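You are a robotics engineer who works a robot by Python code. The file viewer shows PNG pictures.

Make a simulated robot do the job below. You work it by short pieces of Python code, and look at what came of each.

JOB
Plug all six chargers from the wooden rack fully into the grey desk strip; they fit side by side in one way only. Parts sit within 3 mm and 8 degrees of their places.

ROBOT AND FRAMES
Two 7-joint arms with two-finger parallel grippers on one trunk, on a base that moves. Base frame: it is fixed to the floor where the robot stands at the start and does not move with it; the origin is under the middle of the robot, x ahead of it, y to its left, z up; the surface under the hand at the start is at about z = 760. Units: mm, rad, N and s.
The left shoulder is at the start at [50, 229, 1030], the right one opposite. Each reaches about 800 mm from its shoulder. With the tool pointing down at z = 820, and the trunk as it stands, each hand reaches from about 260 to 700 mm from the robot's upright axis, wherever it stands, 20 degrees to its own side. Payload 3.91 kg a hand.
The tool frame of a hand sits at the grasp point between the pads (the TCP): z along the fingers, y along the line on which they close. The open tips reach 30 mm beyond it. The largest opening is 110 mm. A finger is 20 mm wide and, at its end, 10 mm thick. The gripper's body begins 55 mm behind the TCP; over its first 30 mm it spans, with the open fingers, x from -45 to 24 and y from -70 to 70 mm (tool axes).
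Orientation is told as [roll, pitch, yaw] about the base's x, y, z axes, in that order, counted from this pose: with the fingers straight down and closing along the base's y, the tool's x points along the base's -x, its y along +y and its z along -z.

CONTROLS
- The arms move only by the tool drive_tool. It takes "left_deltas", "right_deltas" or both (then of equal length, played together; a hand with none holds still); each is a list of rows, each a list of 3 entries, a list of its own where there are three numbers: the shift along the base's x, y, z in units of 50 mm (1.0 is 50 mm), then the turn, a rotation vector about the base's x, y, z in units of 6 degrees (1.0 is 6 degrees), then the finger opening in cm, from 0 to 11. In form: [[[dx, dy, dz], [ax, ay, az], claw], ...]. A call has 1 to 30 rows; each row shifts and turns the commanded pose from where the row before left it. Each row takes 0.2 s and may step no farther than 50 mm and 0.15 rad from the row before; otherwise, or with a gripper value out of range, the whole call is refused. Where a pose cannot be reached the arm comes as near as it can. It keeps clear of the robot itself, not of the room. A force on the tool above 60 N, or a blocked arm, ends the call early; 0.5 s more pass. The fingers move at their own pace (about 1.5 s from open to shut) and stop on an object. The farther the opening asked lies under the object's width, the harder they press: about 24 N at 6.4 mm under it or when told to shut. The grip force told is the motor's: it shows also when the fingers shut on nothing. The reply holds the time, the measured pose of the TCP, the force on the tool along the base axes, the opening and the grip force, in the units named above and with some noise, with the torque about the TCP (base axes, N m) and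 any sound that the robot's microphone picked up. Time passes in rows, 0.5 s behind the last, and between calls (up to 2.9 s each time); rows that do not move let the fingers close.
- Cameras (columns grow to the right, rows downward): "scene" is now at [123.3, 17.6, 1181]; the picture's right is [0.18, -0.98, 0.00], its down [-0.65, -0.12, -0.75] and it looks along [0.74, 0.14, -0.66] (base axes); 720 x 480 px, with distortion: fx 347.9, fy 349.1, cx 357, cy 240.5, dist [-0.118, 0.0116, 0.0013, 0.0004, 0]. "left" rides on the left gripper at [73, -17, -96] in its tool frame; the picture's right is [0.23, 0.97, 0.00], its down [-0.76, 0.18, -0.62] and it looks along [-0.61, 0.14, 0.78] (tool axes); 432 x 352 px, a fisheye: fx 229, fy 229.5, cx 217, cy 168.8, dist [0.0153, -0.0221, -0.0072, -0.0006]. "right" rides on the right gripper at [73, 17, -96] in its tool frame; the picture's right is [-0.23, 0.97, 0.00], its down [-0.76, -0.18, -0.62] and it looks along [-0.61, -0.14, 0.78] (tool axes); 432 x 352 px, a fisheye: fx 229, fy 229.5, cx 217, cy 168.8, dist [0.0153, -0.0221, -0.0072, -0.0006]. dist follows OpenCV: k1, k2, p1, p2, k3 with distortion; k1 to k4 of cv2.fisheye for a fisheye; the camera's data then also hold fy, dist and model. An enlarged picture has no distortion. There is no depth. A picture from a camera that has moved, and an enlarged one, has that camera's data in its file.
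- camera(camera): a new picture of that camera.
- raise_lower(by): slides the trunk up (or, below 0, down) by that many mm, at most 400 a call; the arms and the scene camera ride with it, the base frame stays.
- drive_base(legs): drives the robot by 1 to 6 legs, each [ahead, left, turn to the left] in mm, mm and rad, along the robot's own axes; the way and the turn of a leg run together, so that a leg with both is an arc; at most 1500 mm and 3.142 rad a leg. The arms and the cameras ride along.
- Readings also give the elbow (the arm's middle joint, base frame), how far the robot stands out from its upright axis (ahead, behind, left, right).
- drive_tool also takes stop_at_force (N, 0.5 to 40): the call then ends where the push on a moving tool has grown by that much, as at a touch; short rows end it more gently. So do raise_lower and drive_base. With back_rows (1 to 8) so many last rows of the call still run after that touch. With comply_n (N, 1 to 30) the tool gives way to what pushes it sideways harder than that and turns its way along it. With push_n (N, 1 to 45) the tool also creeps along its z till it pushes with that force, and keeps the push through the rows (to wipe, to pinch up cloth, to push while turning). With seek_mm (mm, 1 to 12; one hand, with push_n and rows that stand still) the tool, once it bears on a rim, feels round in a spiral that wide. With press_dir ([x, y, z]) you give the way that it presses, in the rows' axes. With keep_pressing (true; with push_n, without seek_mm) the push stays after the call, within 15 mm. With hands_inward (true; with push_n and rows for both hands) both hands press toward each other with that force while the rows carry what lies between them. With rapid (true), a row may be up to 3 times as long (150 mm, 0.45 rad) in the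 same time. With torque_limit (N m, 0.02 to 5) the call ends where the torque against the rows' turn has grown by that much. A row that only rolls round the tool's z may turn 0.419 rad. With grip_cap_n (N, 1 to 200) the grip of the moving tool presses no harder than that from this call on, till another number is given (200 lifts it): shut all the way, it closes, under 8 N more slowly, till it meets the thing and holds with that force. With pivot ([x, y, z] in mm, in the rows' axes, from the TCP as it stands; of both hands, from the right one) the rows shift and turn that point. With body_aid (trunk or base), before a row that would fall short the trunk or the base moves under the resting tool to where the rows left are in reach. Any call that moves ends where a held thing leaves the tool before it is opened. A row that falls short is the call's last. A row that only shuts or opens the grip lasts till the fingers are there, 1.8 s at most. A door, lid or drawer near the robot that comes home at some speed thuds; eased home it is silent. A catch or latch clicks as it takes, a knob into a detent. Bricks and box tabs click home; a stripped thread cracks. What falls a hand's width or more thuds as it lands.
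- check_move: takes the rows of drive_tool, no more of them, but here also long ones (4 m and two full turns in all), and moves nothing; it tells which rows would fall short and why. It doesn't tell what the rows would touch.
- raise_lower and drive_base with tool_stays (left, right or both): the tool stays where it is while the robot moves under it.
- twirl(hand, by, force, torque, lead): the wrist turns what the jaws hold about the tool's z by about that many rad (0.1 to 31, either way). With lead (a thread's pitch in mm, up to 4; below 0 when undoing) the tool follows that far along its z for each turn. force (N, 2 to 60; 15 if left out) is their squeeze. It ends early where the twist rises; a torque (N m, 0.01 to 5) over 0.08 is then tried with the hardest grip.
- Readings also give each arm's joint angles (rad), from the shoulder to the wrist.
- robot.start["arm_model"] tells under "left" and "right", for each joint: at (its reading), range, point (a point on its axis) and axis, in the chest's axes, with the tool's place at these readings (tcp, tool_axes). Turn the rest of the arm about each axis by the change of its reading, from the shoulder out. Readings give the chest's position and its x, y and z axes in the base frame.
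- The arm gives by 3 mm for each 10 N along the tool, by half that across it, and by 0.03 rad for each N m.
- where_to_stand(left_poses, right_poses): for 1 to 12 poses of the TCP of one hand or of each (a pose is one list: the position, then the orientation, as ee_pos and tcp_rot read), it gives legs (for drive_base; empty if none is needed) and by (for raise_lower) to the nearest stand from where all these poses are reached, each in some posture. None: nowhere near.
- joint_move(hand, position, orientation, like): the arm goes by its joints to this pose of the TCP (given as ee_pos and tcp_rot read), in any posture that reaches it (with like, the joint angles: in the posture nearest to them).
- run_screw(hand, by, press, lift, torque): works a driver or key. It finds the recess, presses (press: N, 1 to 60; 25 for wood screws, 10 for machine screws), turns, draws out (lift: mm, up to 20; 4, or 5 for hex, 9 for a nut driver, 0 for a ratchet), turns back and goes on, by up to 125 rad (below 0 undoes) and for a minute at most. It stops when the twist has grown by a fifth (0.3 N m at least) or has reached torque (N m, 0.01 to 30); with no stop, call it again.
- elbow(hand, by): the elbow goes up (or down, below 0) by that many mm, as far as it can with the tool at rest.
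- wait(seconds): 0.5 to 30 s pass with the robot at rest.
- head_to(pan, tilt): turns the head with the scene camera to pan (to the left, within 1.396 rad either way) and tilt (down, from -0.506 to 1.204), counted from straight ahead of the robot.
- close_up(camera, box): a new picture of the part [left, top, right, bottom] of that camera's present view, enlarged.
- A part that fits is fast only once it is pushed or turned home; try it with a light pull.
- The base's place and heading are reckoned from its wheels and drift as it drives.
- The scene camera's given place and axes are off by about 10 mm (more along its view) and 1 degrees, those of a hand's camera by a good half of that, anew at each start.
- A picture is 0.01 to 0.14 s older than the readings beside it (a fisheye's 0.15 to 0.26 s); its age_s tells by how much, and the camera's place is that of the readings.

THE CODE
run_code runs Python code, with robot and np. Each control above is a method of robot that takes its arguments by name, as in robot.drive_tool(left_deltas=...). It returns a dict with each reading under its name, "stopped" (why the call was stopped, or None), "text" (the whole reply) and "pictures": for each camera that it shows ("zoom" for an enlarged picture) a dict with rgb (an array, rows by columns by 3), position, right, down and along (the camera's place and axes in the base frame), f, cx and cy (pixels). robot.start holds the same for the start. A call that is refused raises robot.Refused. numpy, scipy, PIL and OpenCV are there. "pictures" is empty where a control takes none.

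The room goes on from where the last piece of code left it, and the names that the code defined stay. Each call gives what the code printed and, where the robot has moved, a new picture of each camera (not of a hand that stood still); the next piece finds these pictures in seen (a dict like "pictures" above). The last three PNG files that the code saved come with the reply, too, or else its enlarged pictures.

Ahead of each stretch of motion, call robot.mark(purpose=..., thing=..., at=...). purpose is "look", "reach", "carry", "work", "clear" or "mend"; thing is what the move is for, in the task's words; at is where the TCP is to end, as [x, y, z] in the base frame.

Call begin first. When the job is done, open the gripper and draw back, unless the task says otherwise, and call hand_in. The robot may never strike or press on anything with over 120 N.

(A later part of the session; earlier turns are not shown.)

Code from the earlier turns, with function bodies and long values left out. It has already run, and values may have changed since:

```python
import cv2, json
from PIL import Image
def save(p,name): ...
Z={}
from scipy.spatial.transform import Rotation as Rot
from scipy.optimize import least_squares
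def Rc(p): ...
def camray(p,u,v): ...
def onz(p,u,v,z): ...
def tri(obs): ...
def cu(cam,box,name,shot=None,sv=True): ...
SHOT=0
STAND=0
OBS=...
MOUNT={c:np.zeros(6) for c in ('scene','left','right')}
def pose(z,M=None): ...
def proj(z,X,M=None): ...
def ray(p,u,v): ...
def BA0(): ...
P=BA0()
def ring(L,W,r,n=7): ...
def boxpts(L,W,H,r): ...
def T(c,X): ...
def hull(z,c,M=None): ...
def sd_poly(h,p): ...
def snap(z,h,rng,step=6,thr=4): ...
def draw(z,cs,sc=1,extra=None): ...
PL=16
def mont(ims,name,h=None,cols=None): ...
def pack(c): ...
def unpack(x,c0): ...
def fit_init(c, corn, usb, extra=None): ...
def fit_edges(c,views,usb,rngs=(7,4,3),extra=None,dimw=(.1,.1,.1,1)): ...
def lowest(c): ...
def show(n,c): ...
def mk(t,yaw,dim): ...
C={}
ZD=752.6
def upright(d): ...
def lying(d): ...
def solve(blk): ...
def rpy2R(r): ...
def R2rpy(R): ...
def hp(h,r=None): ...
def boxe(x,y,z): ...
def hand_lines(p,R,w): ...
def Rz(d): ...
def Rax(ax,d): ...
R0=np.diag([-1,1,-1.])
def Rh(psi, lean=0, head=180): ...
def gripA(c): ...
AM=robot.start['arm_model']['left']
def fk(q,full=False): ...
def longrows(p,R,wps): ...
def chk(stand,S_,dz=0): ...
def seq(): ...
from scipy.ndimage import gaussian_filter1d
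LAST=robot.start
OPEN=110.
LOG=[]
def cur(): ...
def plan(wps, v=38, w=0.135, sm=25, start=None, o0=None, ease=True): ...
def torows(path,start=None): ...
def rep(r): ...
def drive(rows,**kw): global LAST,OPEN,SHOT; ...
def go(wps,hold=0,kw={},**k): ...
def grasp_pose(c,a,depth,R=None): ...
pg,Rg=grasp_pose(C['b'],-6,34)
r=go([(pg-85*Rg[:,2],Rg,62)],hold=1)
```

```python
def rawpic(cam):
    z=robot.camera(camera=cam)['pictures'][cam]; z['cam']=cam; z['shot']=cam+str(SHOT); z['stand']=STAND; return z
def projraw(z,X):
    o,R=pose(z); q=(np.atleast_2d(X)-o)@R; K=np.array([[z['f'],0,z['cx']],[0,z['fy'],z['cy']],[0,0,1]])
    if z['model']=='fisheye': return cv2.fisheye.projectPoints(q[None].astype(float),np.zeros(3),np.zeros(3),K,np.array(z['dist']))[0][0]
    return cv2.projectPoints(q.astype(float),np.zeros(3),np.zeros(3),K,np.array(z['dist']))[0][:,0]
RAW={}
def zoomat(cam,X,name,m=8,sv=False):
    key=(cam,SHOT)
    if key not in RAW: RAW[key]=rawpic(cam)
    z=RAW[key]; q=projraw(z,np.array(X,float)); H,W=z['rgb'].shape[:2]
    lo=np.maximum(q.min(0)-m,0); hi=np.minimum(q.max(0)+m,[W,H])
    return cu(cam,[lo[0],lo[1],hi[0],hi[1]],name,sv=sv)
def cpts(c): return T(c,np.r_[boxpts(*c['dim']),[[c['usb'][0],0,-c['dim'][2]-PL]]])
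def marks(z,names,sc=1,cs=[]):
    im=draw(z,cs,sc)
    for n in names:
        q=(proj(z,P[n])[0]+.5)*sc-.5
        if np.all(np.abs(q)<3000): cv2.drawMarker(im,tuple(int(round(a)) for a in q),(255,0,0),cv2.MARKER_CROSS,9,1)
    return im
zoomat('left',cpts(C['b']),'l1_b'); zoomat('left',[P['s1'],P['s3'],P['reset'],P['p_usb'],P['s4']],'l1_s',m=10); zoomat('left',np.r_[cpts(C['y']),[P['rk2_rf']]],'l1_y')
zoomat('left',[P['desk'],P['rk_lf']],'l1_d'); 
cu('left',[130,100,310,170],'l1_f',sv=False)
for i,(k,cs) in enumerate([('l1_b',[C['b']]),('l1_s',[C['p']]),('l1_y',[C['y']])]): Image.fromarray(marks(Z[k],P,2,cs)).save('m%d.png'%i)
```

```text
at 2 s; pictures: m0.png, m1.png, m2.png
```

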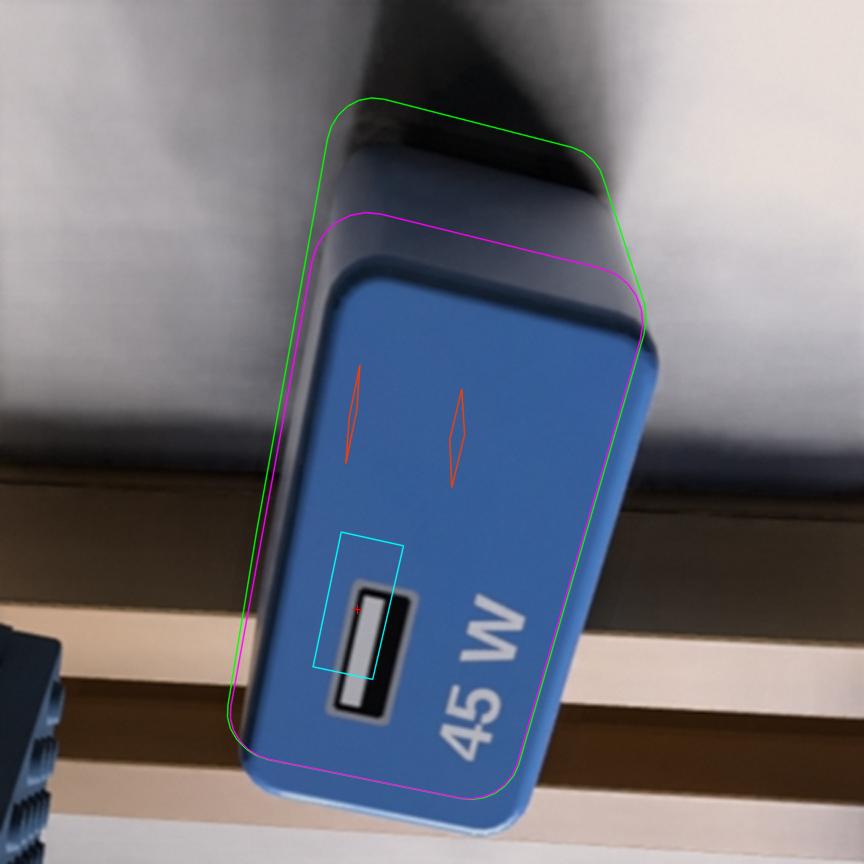

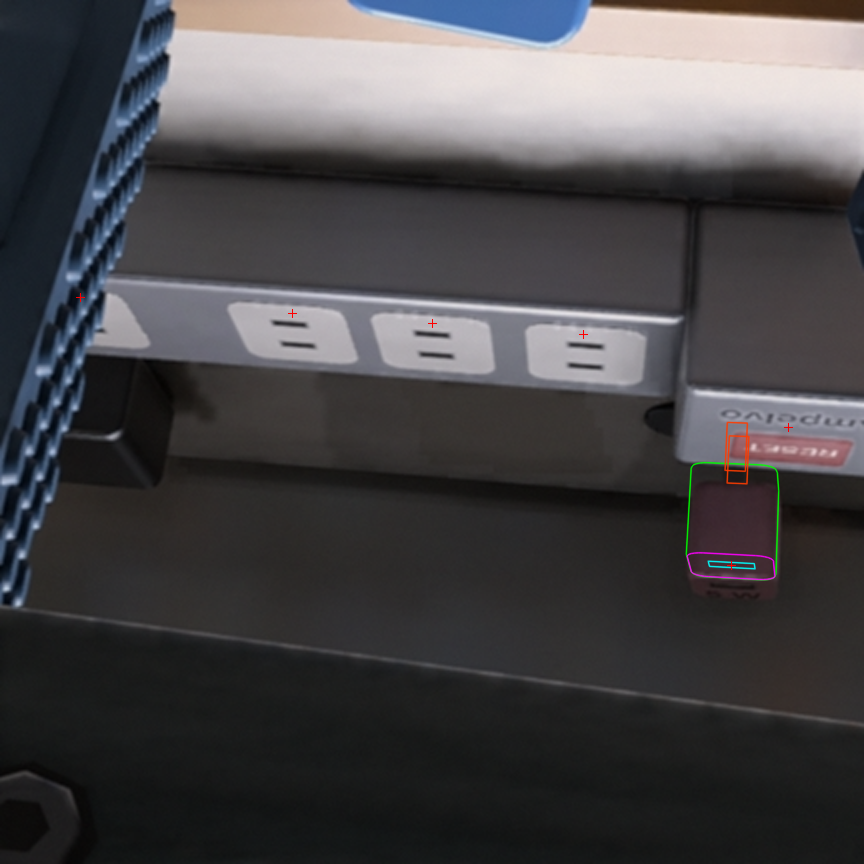

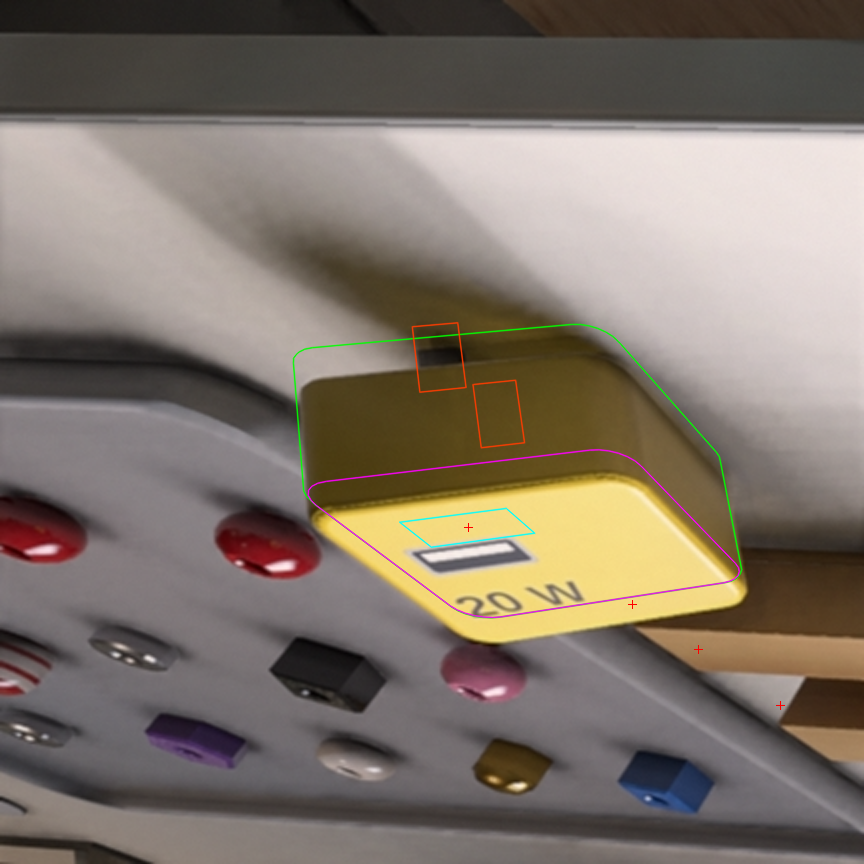

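```python
p,R=cur()
Image.fromarray(draw(Z['l1_f'],[],3,hand_lines(p,R,LAST['left_grip_width']))).save('m0.png')
Image.fromarray(marks(Z['l1_d'],P,2)).save('m1.png')
z=cu('scene',[110,110,320,330],'s1_h',sv=False)
Image.fromarray(draw(z,[],1.6,hand_lines(p,R,LAST['left_grip_width']))).save('m2.png')
```

```text
at 2 s; pictures: m0.png, m1.png, m2.png
```

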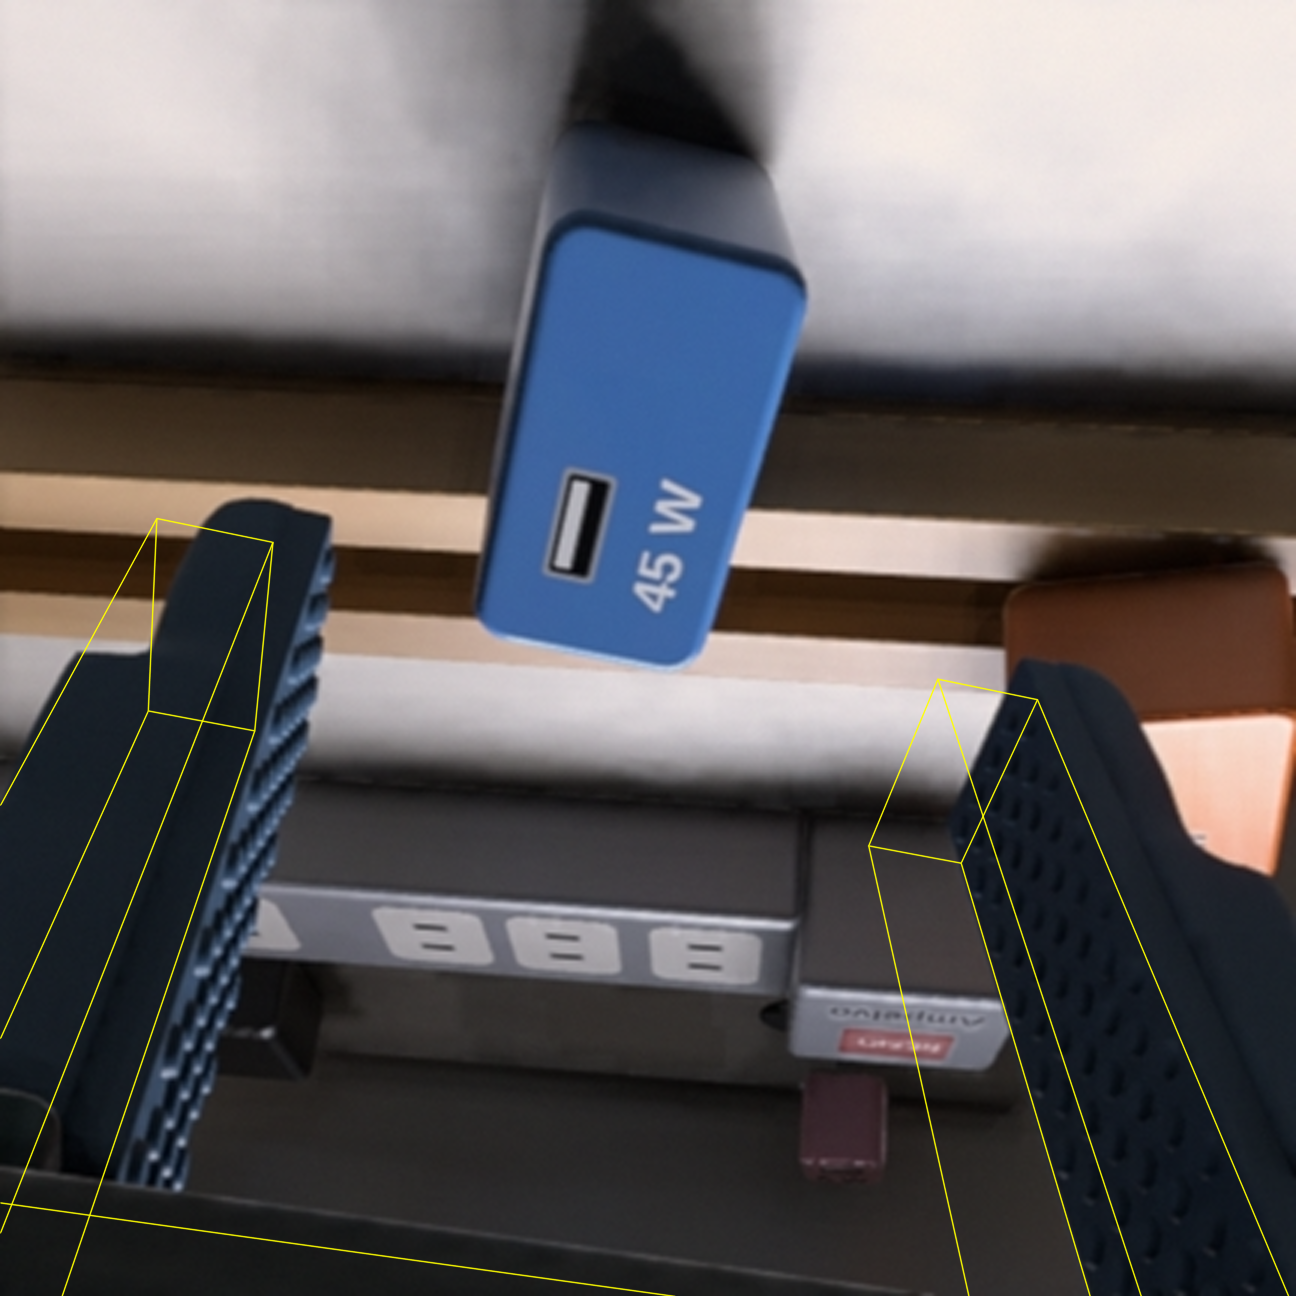

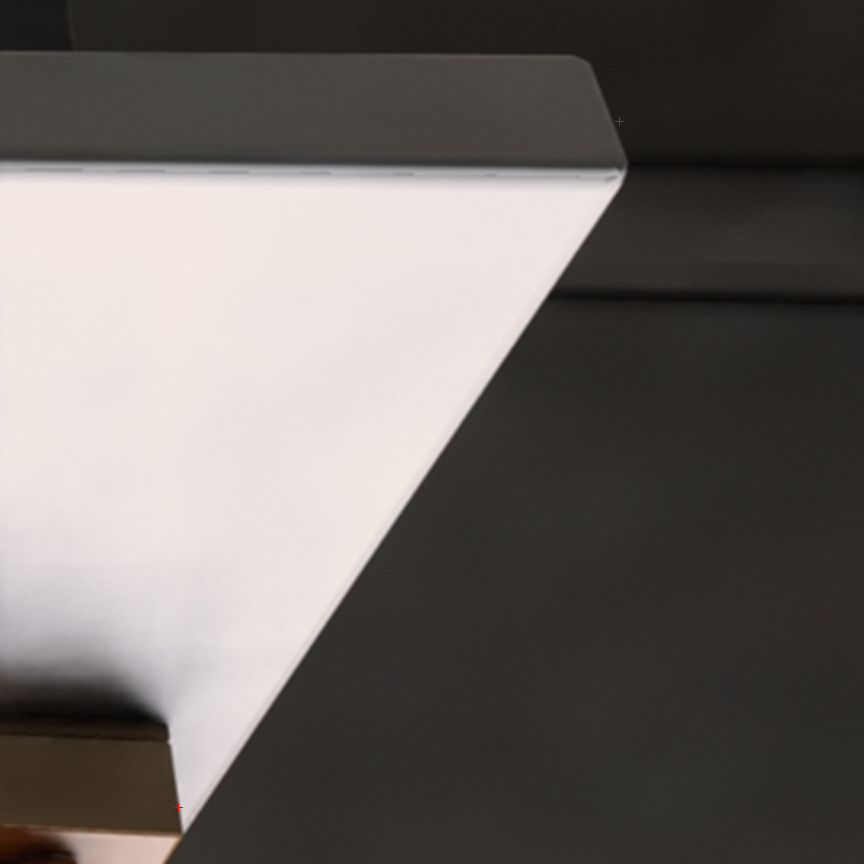

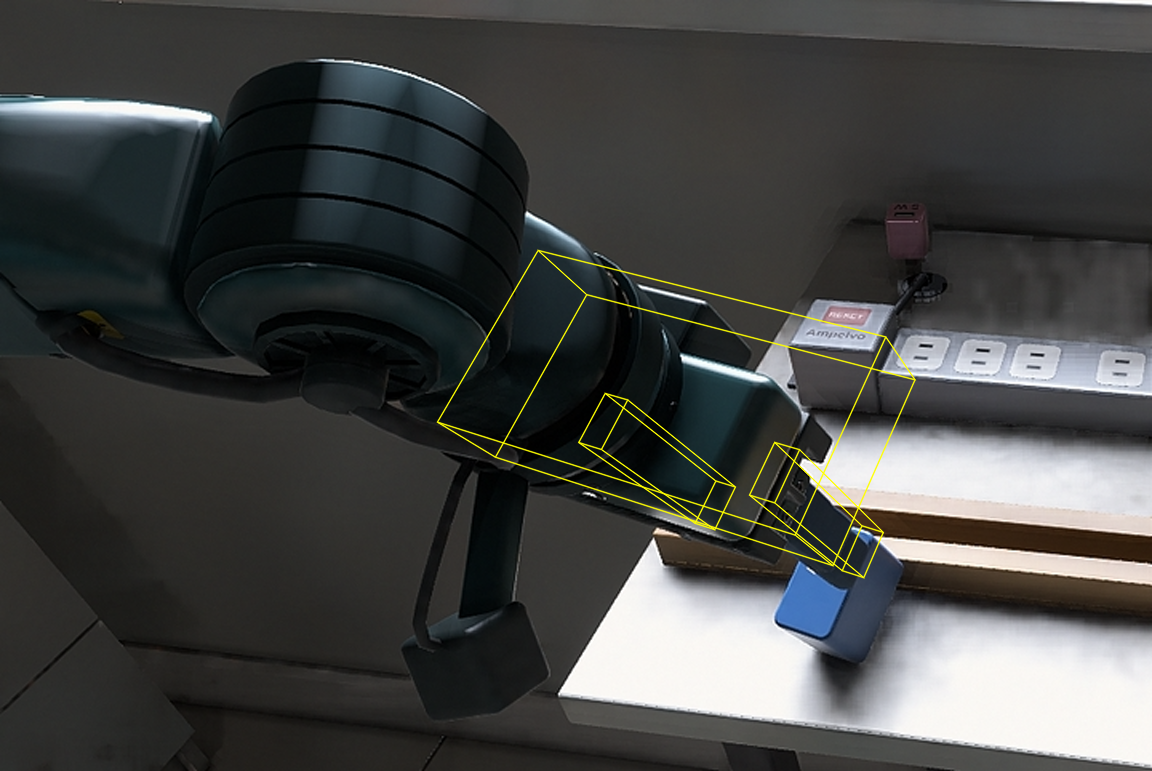

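```python
def s_(k,u,v,sc): return (k,(u+.5)/sc-.5,(v+.5)/sc-.5)
OBS['b_usb'].append(s_('l1_b',372,652,2)); OBS['y_usb'].append(s_('l1_y',472,556,2))
OBS['s1'].append(s_('l1_s',585,356,2));OBS['s2'].append(s_('l1_s',434,345,2));OBS['s3'].append(s_('l1_s',293,334,2))
OBS['reset'].append(s_('l1_s',791,451,2));OBS['p_usb'].append(s_('l1_s',732,586,2))
OBS['rk_lf'].append(s_('l1_d',182,834,2)); OBS['desk'].append(s_('l1_d',622,178,2))
TOOL={} # picture -> (p,R,w)
FOBS=[] # (pic,u,v,sx,sy)
TOOL['l1_f']=(*cur(),LAST['left_grip_width'])
FOBS+=[(*s_('l1_f',332,516,3),1,-1),(*s_('l1_f',1021,659,3),1,1),(*s_('l1_f',951,825,3),-1,1)]
SH={}; SO={0:np.zeros(3)}; FIN=np.array([10,0,30.])
def standT(k,SO_=None):
    s=(SO_ or SO).get(k,np.zeros(3)); c,sn=np.cos(s[2]),np.sin(s[2]); return np.array([[c,-sn,0],[sn,c,0],[0,0,1]]),np.array([s[0],s[1],0])
REF=0
def pose(z,M=None):
    M=M or dict(m=MOUNT,sh=SH,so=SO)
    if 'R0' not in z: U,_,Vt=np.linalg.svd(Rc(z)); z['R0']=U@Vt
    m=M['m'][z['cam']]+M['sh'].get(z['shot'],0); R0_=z['R0']
    o=np.array(z['position'])+R0_@m[:3]; R=R0_@cv2.Rodrigues(np.array(m[3:],float))[0]
    A,b=standT(z['stand'],M['so']); return A@o+b,A@R
FLAT=[['s%d'%i for i in range(1,7)],['rk_lf','rk_rb','rk2_rf','rk_rf']]
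SIG={'desk':3,'sill':3}
def BA(verbose=True):
    global FIN
    names=[n for n in OBS if len(OBS[n])>1]; X0=[P[n] if n in P and n not in RETRI else tri([(Z[k],u,v) for k,u,v in OBS[n]])[0] for n in names]
    shots=sorted({Z[o[0]]['shot'] for n in names for o in OBS[n]}); stands=sorted({Z[o[0]]['stand'] for n in names for o in OBS[n]}-{REF})
    cams=('scene','left','right'); i1=21; i2=i1+6*len(shots); i3=i2+3*len(stands)
    bypic={}
    for i,n in enumerate(names):
        for k,u,v in OBS[n]: bypic.setdefault(k,[]).append((i,u,v,SIG.get(n,1.2)))
    bypic={k:np.array(v) for k,v in bypic.items()}
    def unp(x): return dict(m={c:x[6*i:6*i+6] for i,c in enumerate(cams)},sh={s:x[i1+6*i:i1+6*i+6] for i,s in enumerate(shots)},so={**{s:x[i2+3*i:i2+3*i+3] for i,s in enumerate(stands)},REF:np.zeros(3)})
    def res(x):
        M=unp(x); X=x[i3:].reshape(-1,3); f=x[18:21]
        r=[M['m']['scene']/np.array([6,6,10,.012,.012,.012]),M['m']['left']/np.array([3.5,3.5,5,.008,.008,.008]),M['m']['right']/np.array([3.5,3.5,5,.008,.008,.008]),(f-[9.5,0.5,29.5])/[.7,.7,.7]]
        for s in shots: r.append(M['sh'][s]/np.array([.4,.4,.4,.002,.002,.002]))
        for s in stands: r.append(M['so'][s]/[20,20,.03])
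        for k,a in bypic.items(): r.append(((proj(Z[k],X[a[:,0].astype(int)],M)-a[:,1:3])/a[:,3:]).ravel())
        M2=dict(M,sh={},so={REF:np.zeros(3)})
        for k,u,v,sx,sy in FOBS:
            p,R,w=TOOL[k]; r.append((proj(Z[k],p+R@[sx*f[0],sy*(w/2+f[1]),f[2]],M2)[0]-[u,v])/1.2)
        for g in FLAT:
            zs=np.array([X[names.index(n),2] for n in g if n in names]); r.append((zs-zs.mean())/.1)
        return np.concatenate(r)
    x0=np.concatenate([MOUNT[c] for c in cams]+[FIN]+[SH.get(s,np.zeros(6)) for s in shots]+[SO.get(s,np.zeros(3)) for s in stands]+X0)
    s=least_squares(res,x0,loss='soft_l1',f_scale=2,x_scale='jac',max_nfev=40); x=s.x; M=unp(x)
    MOUNT.update(M['m']); SH.update(M['sh']); SO.update(M['so']); FIN=x[18:21]; RETRI.clear()
    for i,n in enumerate(names): P[n]=x[i3+3*i:i3+3*i+3]
    cov=np.linalg.pinv(s.jac.T@s.jac); sd=np.sqrt(np.diag(cov))
    for i,c in enumerate(cams): print(c,MOUNT[c][:3],np.degrees(MOUNT[c][3:]),'sd',sd[6*i:6*i+3])
    print('fin',FIN,'stands',{k:(v[:2],np.degrees(v[2]).round(2)) for k,v in SO.items()},'cost',round(s.cost,1))
    print({k:(v[:3].round(1).tolist(),np.degrees(v[3:]).round(2).tolist()) for k,v in SH.items() if np.abs(v/np.array([.4,.4,.4,.002,.002,.002])).max()>1.5})
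    for i,n in enumerate(names):
        e={k:(proj(Z[k],P[n])[0]-[u,v]).round(1).tolist() for k,u,v in OBS[n]}; bad={k:v for k,v in e.items() if np.hypot(*v)>2}
        if verbose or bad: print(n,P[n],sd[i3+3*i:i3+3*i+3],bad)
RETRI=set()
BA()
```

```text
scene [ 4.18 -1.06 10.63] [0.7  0.1  0.15] sd [2.02 2.03 2.46]
left [-5.41 -0.87  3.26] [-0.    0.25  0.49] sd [0.64 0.85 1.98]
right [0.64 4.7  0.07] [0.09 0.14 0.68] sd [2.01 2.2  2.35]
fin [ 9.68  0.85 29.46] stands {0: (array([0., 0.]), np.float64(0.0))} cost 11.2
{}
o_usb [547.62 271.15 811.19] [1.73 0.93 1.51] {}
b_usb [459.37 181.3  817.93] [1.63 0.59 1.29] {}
y_usb [468.57 -68.05 801.67] [1.87 1.35 1.39] {}
p_usb [794.76 254.13 806.88] [2.78 1.81 2.18] {}
reset [666.6  251.44 807.27] [2.09 1.31 1.7 ] {}
s1 [659.85 203.14 791.48] [1.94 1.26 1.58] {}
s2 [661.5  168.3  791.49] [1.95 1.28 1.58] {}
s3 [662.69 135.37 791.48] [1.97 1.31 1.58] {}
s4 [664.98  84.7  791.48] [2.05 1.41 1.58] {}
s5 [667.39  32.9  791.48] [2.17 1.52 1.58] {}
s6 [670.25 -30.34 791.48] [2.32 1.69 1.58] {}
desk [408.55 306.4  760.18] [2.06 1.59 2.44] {}
rk_lf [493.13 295.61 783.79] [1.77 0.9  1.4 ] {}
rk_rb [522.99 -91.08 783.8 ] [2.15 1.56 1.4 ] {}
rk2_rf [542.42 -90.45 783.79] [2.19 1.6  1.4 ] {}
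scr_r [672.45 -62.63 765.54] [3.63 1.83 2.94] {}
sill [706.84 998.59 968.87] [38.9  70.73 17.44] {'l_sill': [2.7, 0.6]}
rk_rf [509.32 -91.85 783.79] [2.04 1.54 1.4 ] {}
at 2 s; pictures: none, as the robot has not moved
```

```python
def simil(A,B):
    a=A-A.mean(0);b=B-B.mean(0);U,S_,Vt=np.linalg.svd(b.T@a);D=np.diag([1,1,np.linalg.det(U@Vt)]);R=U@D@Vt;s=(S_*np.diag(D)).sum()/(a**2).sum();return s,R,B.mean(0)-s*R@A.mean(0)
def remap():
    ks=[k for k in 'obyp' if k not in MOVED]
    s,R,t=simil(np.array([T(C[k],[*C[k]['usb'],0])[0] for k in ks]),np.array([P[k+'_usb'] for k in ks]))
    for c in C.values(): c['t']=s*R@c['t']+t; c['R']=R@c['R']; c['dim']=c['dim']*s; c['usb']=c['usb']*s
    return s,R,t
MOVED=set()
s,R,t=remap(); print(s); ZD=(s*R@np.array([600,100,ZD])+t)[2]; print(ZD)
C['o']=fit_edges(C['o'],['s_ob','l_o','r_ob'],OBS['o_usb'],rngs=(4,3))
C['b']=fit_edges(C['b'],['s_ob','l_b','r_ob','l1_b'],OBS['b_usb'],rngs=(4,3))
C['y']=fit_edges(C['y'],['s_y','l_y','r_y','l1_y'],OBS['y_usb'],rngs=(4,3))
C['g']=fit_edges(C['g'],['s_g'],[('s_g',349,181)],extra=upright,rngs=(4,3))
C['p']=fit_edges(C['p'],['s_p','l_s1','l1_s'],OBS['p_usb'],extra=upright,rngs=(3,2))
C['k']=fit_edges(C['k'],['s_k'],[('s_k',392,352)],extra=lying,rngs=(4,3))
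for n in C: show(n,C[n])
sdir=P['s6']-P['s1']; sdir/=np.linalg.norm(sdir)
sp=np.array([(P['s%d'%i]-P['s1'])@sdir for i in range(1,7)]); print(sp,sdir); print(solve(-22.3)[0])
mont([draw(Z['l1_b'],[C['b']],1.5),draw(Z['l1_y'],[C['y']],1.5)],'m0.png')
pg,Rg=grasp_pose(C['b'],-6,33); print(pg,R2rpy(Rg), (pg-cur()[0])@cur()[1])
```

```text
0.9721232745461854
763.3798060822081
o t [532.35 271.2  810.22] dim [59.68 41.6  26.04  4.74] usb [-15.1    4.41] a [-0.957, -0.29, -0.008] c [-0.006, -0.006, 1.0] mad 0.34 low (np.float64(783.8916393751373), array([768.35, 768.3 , 768.3 , 768.25]))
b t [453.47 187.05 813.6 ] dim [52.59 29.68 44.73  5.1 ] usb [-8.28  4.27] a [-0.862, 0.187, -0.472] c [-0.46, 0.103, 0.882] mad 0.35 low (np.float64(762.1236239947747), array([765.42, 765.46, 762.45, 762.49]))
y t [474.44 -62.99 797.61] dim [42.03 33.24 29.69  4.16] usb [-7.41  4.46] a [0.198, 0.836, -0.513] c [0.126, 0.497, 0.859] mad 0.44 low (np.float64(761.6526223319399), array([763.75, 763.85, 760.52, 760.62]))
g t [764.84 -48.94 820.12] dim [39.46 36.34 40.74  5.1 ] usb [0.44 3.16] a [0.439, 0.899, -0.0] c [-0.0, 0.001, 1.0] mad 0.25 low (np.float64(779.3629525026828), array([763.38, 763.38, 763.38, 763.37]))
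p t [798.3  254.68 806.41] dim [26.08 28.42 28.3   5.38] usb [0.15 2.79] a [-0.181, 0.984, 0.0] c [-0.0, -0.0, 1.0] mad 0.28 low (np.float64(778.0974842364808), array([762.11, 762.1 , 762.11, 762.11]))
k t [754.08  40.41 778.92] dim [65.98 31.07 49.35  4.81] usb [-12.36   6.27] a [-0.029, 1.0, -0.002] c [-1.0, -0.029, -0.001] mad 0.18 low (np.float64(763.3203655358463), array([785.34, 772.64, 785.33, 772.63]))
[  0.    34.89  67.83 118.55 170.41 233.72] [ 0.04 -1.    0.  ]
(np.float64(2.0448248855322007), ('g', 'p', 'b', 'y', 'k', 'o'), (1, 1, 1, 1, 1, 1), array([2.13, 2.41, 2.04, 2.54, 2.81, 3.22]))
[460.02 185.62 813.79] [-0.   -0.49 -0.21] [-4.96 -2.79 78.49]
at 2 s; pictures: m0.png
```

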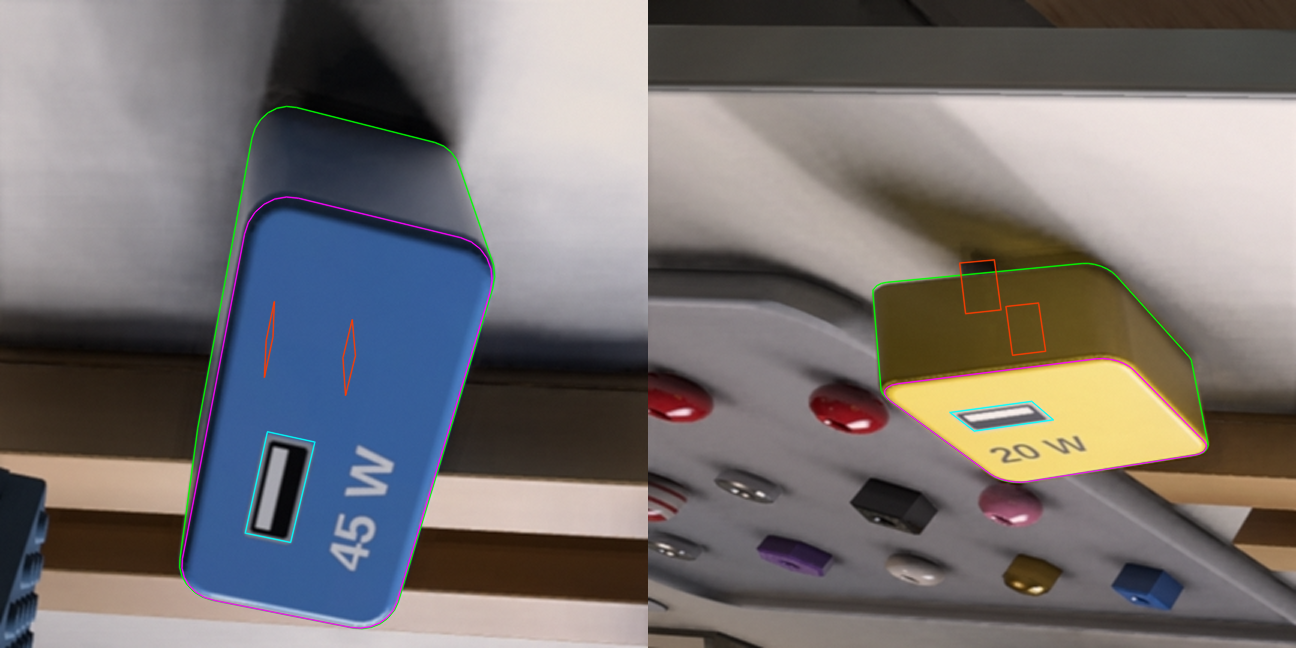

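```python
ZD=761.9
robot.mark(purpose='reach',thing='blue 45 W charger',at=pg.tolist())
r=go([(pg-40*Rg[:,2],Rg,52),(pg,Rg,46)],v=22,sm=12)
def grip(o,n=1):
    return drive([[[0,0,0],[0,0,0],o/10]]*n)
print((pg-cur()[0])@cur()[1])
if np.abs((pg-cur()[0])@cur()[1]).max()<3: r=grip(15,2)
```

```text
t 4.2 stopped None | pos [460.2, 186.8, 812.8] rot [-0.002, -0.488, -0.216] F [-0.7, -1.1, 0.1] T [0.0, 0.01, 0.0] w 45.6 gf 0.0 q [1.77, 0.937, -1.963, 2.147, -2.056, 1.068, -1.995] elbow [245.8, 465.0, 1057.5] chest [-0.0, 1.0, 1026.8]
  >> left joints allow a turn about the tool's z of: [1.222, -5.236]
  err [ 0.18  1.18 -0.99] [ 0.1   0.16 -0.12]
[-0.53 -1.19 -0.83]
t 5.2 stopped None | pos [460.3, 186.8, 812.9] rot [-0.002, -0.488, -0.216] F [0.5, -0.4, -0.3] T [0.0, 0.01, -0.03] w 29.7 gf 24.2 q [1.768, 0.937, -1.962, 2.147, -2.056, 1.068, -1.995] elbow [245.8, 465.0, 1057.5] chest [-0.0, 1.0, 1026.8]
  >> left joints allow a turn about the tool's z of: [1.222, -5.236]
at 5 s; pictures: scene, left
```

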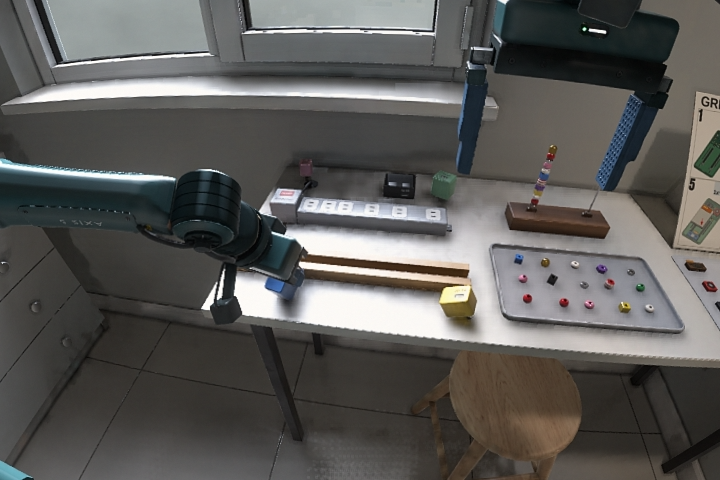

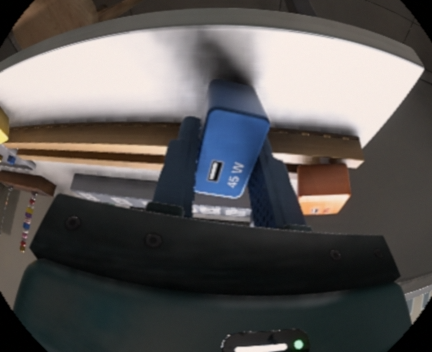

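```python
SYAW=np.degrees(np.arctan2(sdir[0],-sdir[1])); print(SYAW)
robot.mark(purpose='carry',thing='blue 45 W charger',at=[663,133,834])
p,R=cur()
tgt=Rz(20)@(np.array([650,132,915.])-[125,-5,0])
print(tgt)
r=go([(p+[-8,2,38],R,15),(np.array([445,240,895.]),Rh(45,8,170),15),(tgt,Rh(90+SYAW+20),15)],sm=30)
r=robot.drive_base(legs=[[126,17,-0.349]]); LAST=r; rep(r); print(r['robot x, y, heading'])
r=robot.head_to(pan=0.56,tilt=0.72); LAST=r; SHOT+=1; STAND=1; rep(r)
```

```text
2.550434944937502
[446.48 308.3  915.  ]
t 9.5 stopped None | pos [445.1, 308.6, 915.4] rot [-0.007, -0.006, 1.967] F [-0.4, 0.6, -1.8] T [0.02, 0.02, 0.01] w 29.7 gf 23.9 q [1.984, 1.059, -1.859, 1.806, -1.368, 1.602, -0.456] elbow [204.9, 490.1, 1093.0] chest [-0.0, -0.1, 1030.4]
  >> left joints allow a turn about the tool's z of: [2.443, -3.491]
  err [-1.38  0.3   0.4 ] [ 0.47 -0.24  0.15]
t 15.7 stopped stopped in leg 1: the robot was blocked (base on something outside, ahead, 0.04 m up); the commanded pose is now the measured one | pos [589.6, 198.3, 915.6] rot [-0.007, -0.005, 1.731] F [0.3, 0.4, -1.2] T [-0.05, 0.0, 0.01] w 29.7 gf 23.5 q [1.984, 1.059, -1.859, 1.806, -1.368, 1.602, -0.457] elbow [399.5, 427.7, 1094.6] chest [85.9, 0.8, 1029.4]
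  >> stops so far: 1 / stopped in leg 1: the robot was blocked (base on something outside, ahead, 0.04 m up); the commanded pose is now the measured one
[85.0, -0.6, -0.234]
t 17.0 stopped None | pos [589.6, 197.8, 915.8] rot [-0.007, -0.005, 1.732] F [0.5, -0.3, -2.0] T [0.01, 0.0, 0.03] w 29.7 gf 24.1 q [1.984, 1.059, -1.859, 1.806, -1.368, 1.602, -0.457] elbow [399.5, 427.7, 1094.6] chest [85.3, 0.3, 1029.6]
  >> stops so far: 1
at 17 s; pictures: scene, right, left
```

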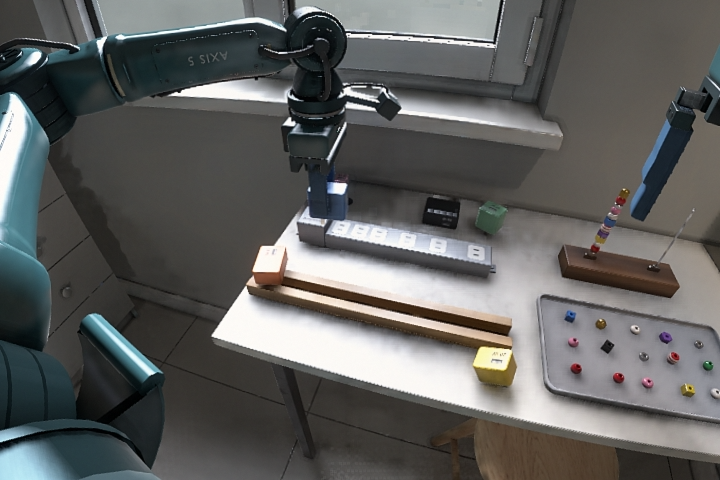

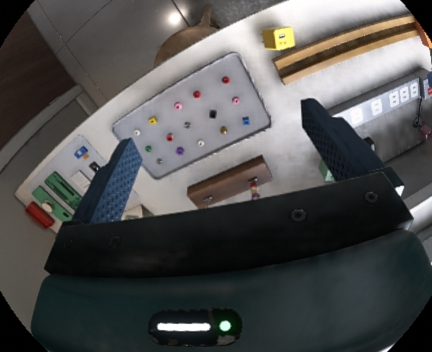

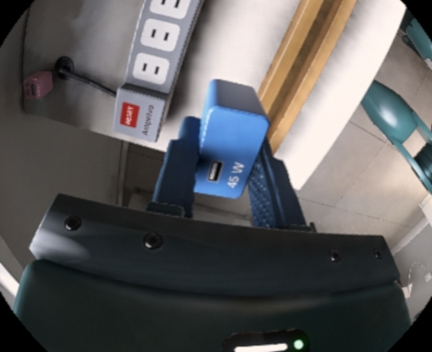

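```python
print(LAST['text'])
z=cu('scene',[400,395,640,480],'s2_st',sv=False)
zz=cu('right',[140,0,260,80],'r2_st',sv=False)
th=np.linspace(0,2*np.pi,60)
F=Z['s_fl3']
for zs in (450,):
    pts=np.array([onz(F,u,v,zs) for u,v in [(468,48),(443,110),(455,175),(500,245),(560,290),(650,315),(715,295)]])
    s=least_squares(lambda x:np.hypot(pts[:,0]-x[0],pts[:,1]-x[1])-x[2],[500,-260,150]); print(zs,s.x,s.fun)
seat=np.c_[s.x[0]+s.x[2]*np.cos(th),s.x[1]+s.x[2]*np.sin(th),np.full(60,450)]
foot=onz(Z['r_fl2'],164,219,10); foot2=onz(F,368,180,10); print(foot,foot2)
circ=lambda c,r:np.c_[c[0]+r*np.cos(th),c[1]+r*np.sin(th),np.full(60,c[2])]
ex=[seat,circ(foot,15),circ(foot2,15),circ([85,0,40],295)]
mont([draw(Z['r_fl2'],[],1.5,ex),draw(zz,[],1.5,ex)],'m0.png')
mont([draw(F,[],1,ex),draw(z,[],1,ex)],'m1.png')
```

```text
clock: 17.0
left_ee_pos: [589.6, 197.8, 915.8]
left_tcp_rot: [-0.007, -0.005, 1.732]
left_wrist_force: [0.5, -0.3, -2.0]
left_torque: [0.01, 0.0, 0.03]
left_grip_width: 29.7
left_grasp_force: 24.1
left_joint angles: [1.984, 1.059, -1.859, 1.806, -1.368, 1.602, -0.457]
left_elbow: [399.5, 427.7, 1094.6]
right_ee_pos: [460.6, -179.5, 1058.4]
right_tcp_rot: [-0.001, 0.0, -0.232]
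right_wrist_force: [-0.4, -0.2, -0.7]
right_torque: [-0.01, 0.01, -0.03]
right_grip_width: 110.1
right_grasp_force: 0.0
right_joint angles: [1.845, 0.443, -1.21, 1.66, -1.251, 2.011, -1.808]
right_elbow: [322.1, -408.4, 1114.5]
trunk travel left (down, up): [-250.0, 253.0]
robot x, y, heading: [85.0, -0.9, -0.234]
stands out: [513.0, 295.0, 557.0, 413.0]
chest position: [85.3, 0.3, 1029.6]
chest axes: [[0.9731, -0.2304, -0.0001], [0.2304, 0.9731, 0.0], [0.0001, 0.0, 1.0]]
head pan, tilt: [0.559, 0.723]
stops so far: 1
450 [ 526.53 -261.46  143.15] [ 0.73 -0.8  -0.72  0.83  0.25  0.22 -0.51]
[ 343.73 -146.81   10.  ] [648.26 -85.13  10.  ]
at 17 s; pictures: m0.png, m1.png
```

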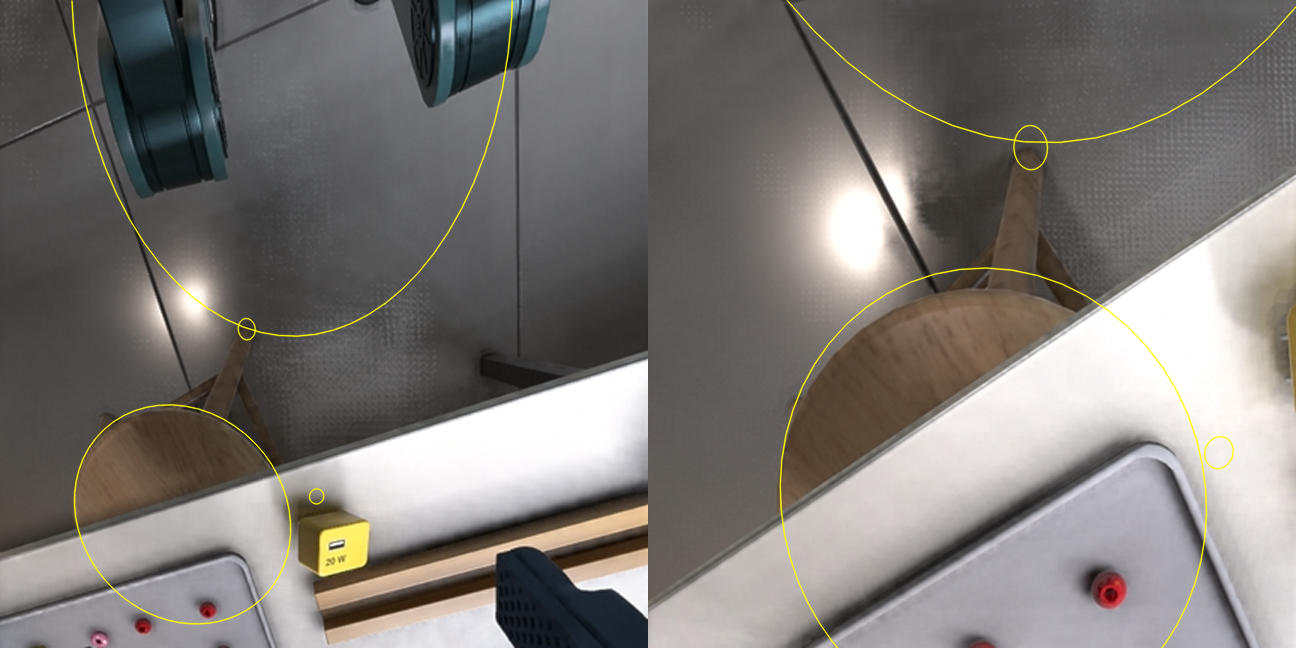

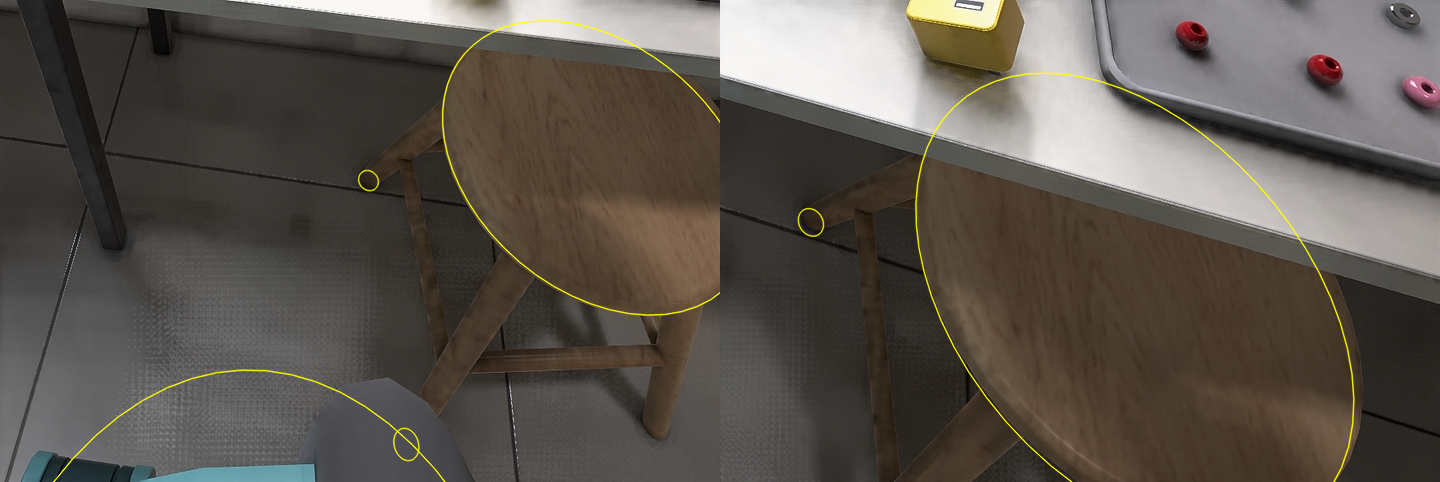

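```python
def rect(z,X,ex,ey,hx,hy,res=.125):
    a=np.arange(-hx,hx+1e-6,res);b=np.arange(-hy,hy+1e-6,res);A,B=np.meshgrid(a,b)
    q=proj(z,X+A.reshape(-1,1)*ex+B.reshape(-1,1)*ey).astype(np.float32)
    return cv2.remap(z['rgb'],q[:,0].reshape(A.shape),q[:,1].reshape(A.shape),cv2.INTER_CUBIC,borderMode=cv2.BORDER_REPLICATE)
def axes():
    d=P['s6']-P['s1']; d[2]=0; d/=np.linalg.norm(d); return d,np.array([-d[1],d[0],0.])
SK=['s%d'%i for i in range(1,7)]
zoomat('left',[P['s1'],P['s3'],P['reset']],'l2_s',m=18); zoomat('left',cpts(C['p']),'l2_p',m=14)
zoomat('scene',[P['s1'],P['s3']],'s2_a',m=16); zoomat('scene',[P['s4'],P['s6']],'s2_b',m=16)
zoomat('scene',cpts(C['g']),'s2_g'); zoomat('scene',cpts(C['k']),'s2_k'); zoomat('scene',cpts(C['y']),'s2_y'); zoomat('scene',np.r_[cpts(C['o']),[P['rk_lf']]],'s2_o')
cu('scene',[490,90,580,160],'s2_sill',sv=False); cu('scene',[300,165,365,235],'s2_h',sv=False)
zoomat('right',[P['s1'],P['s4'],P['p_usb']],'r2_s',m=14); zoomat('right',cpts(C['y']),'r2_y')
cu('left',[165,70,290,205],'l2_h',sv=False); cu('left',[170,105,215,150],'l2_f',sv=False)
for k in ('s2_h','l2_h','l2_f'): TOOL[k]=(*cur(),LAST['left_grip_width'])
mont([marks(Z[k],P,1.5,[C['p']]) for k in ('l2_s','l2_p','r2_s')],'m0.png')
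mont([marks(Z['s2_a'],P),marks(Z['s2_b'],P),marks(Z['s2_g'],P,1,[C['g']]),marks(Z['s2_k'],P,1,[C['k']])],'m1.png',cols=2)
mont([marks(Z['s2_sill'],P),marks(Z['s2_h'],[]),marks(Z['s2_y'],P,1,[C['y']]),marks(Z['s2_o'],P,1,[C['o']])],'m2.png',cols=2)
```

```text
at 17 s; pictures: m0.png, m1.png, m2.png
```

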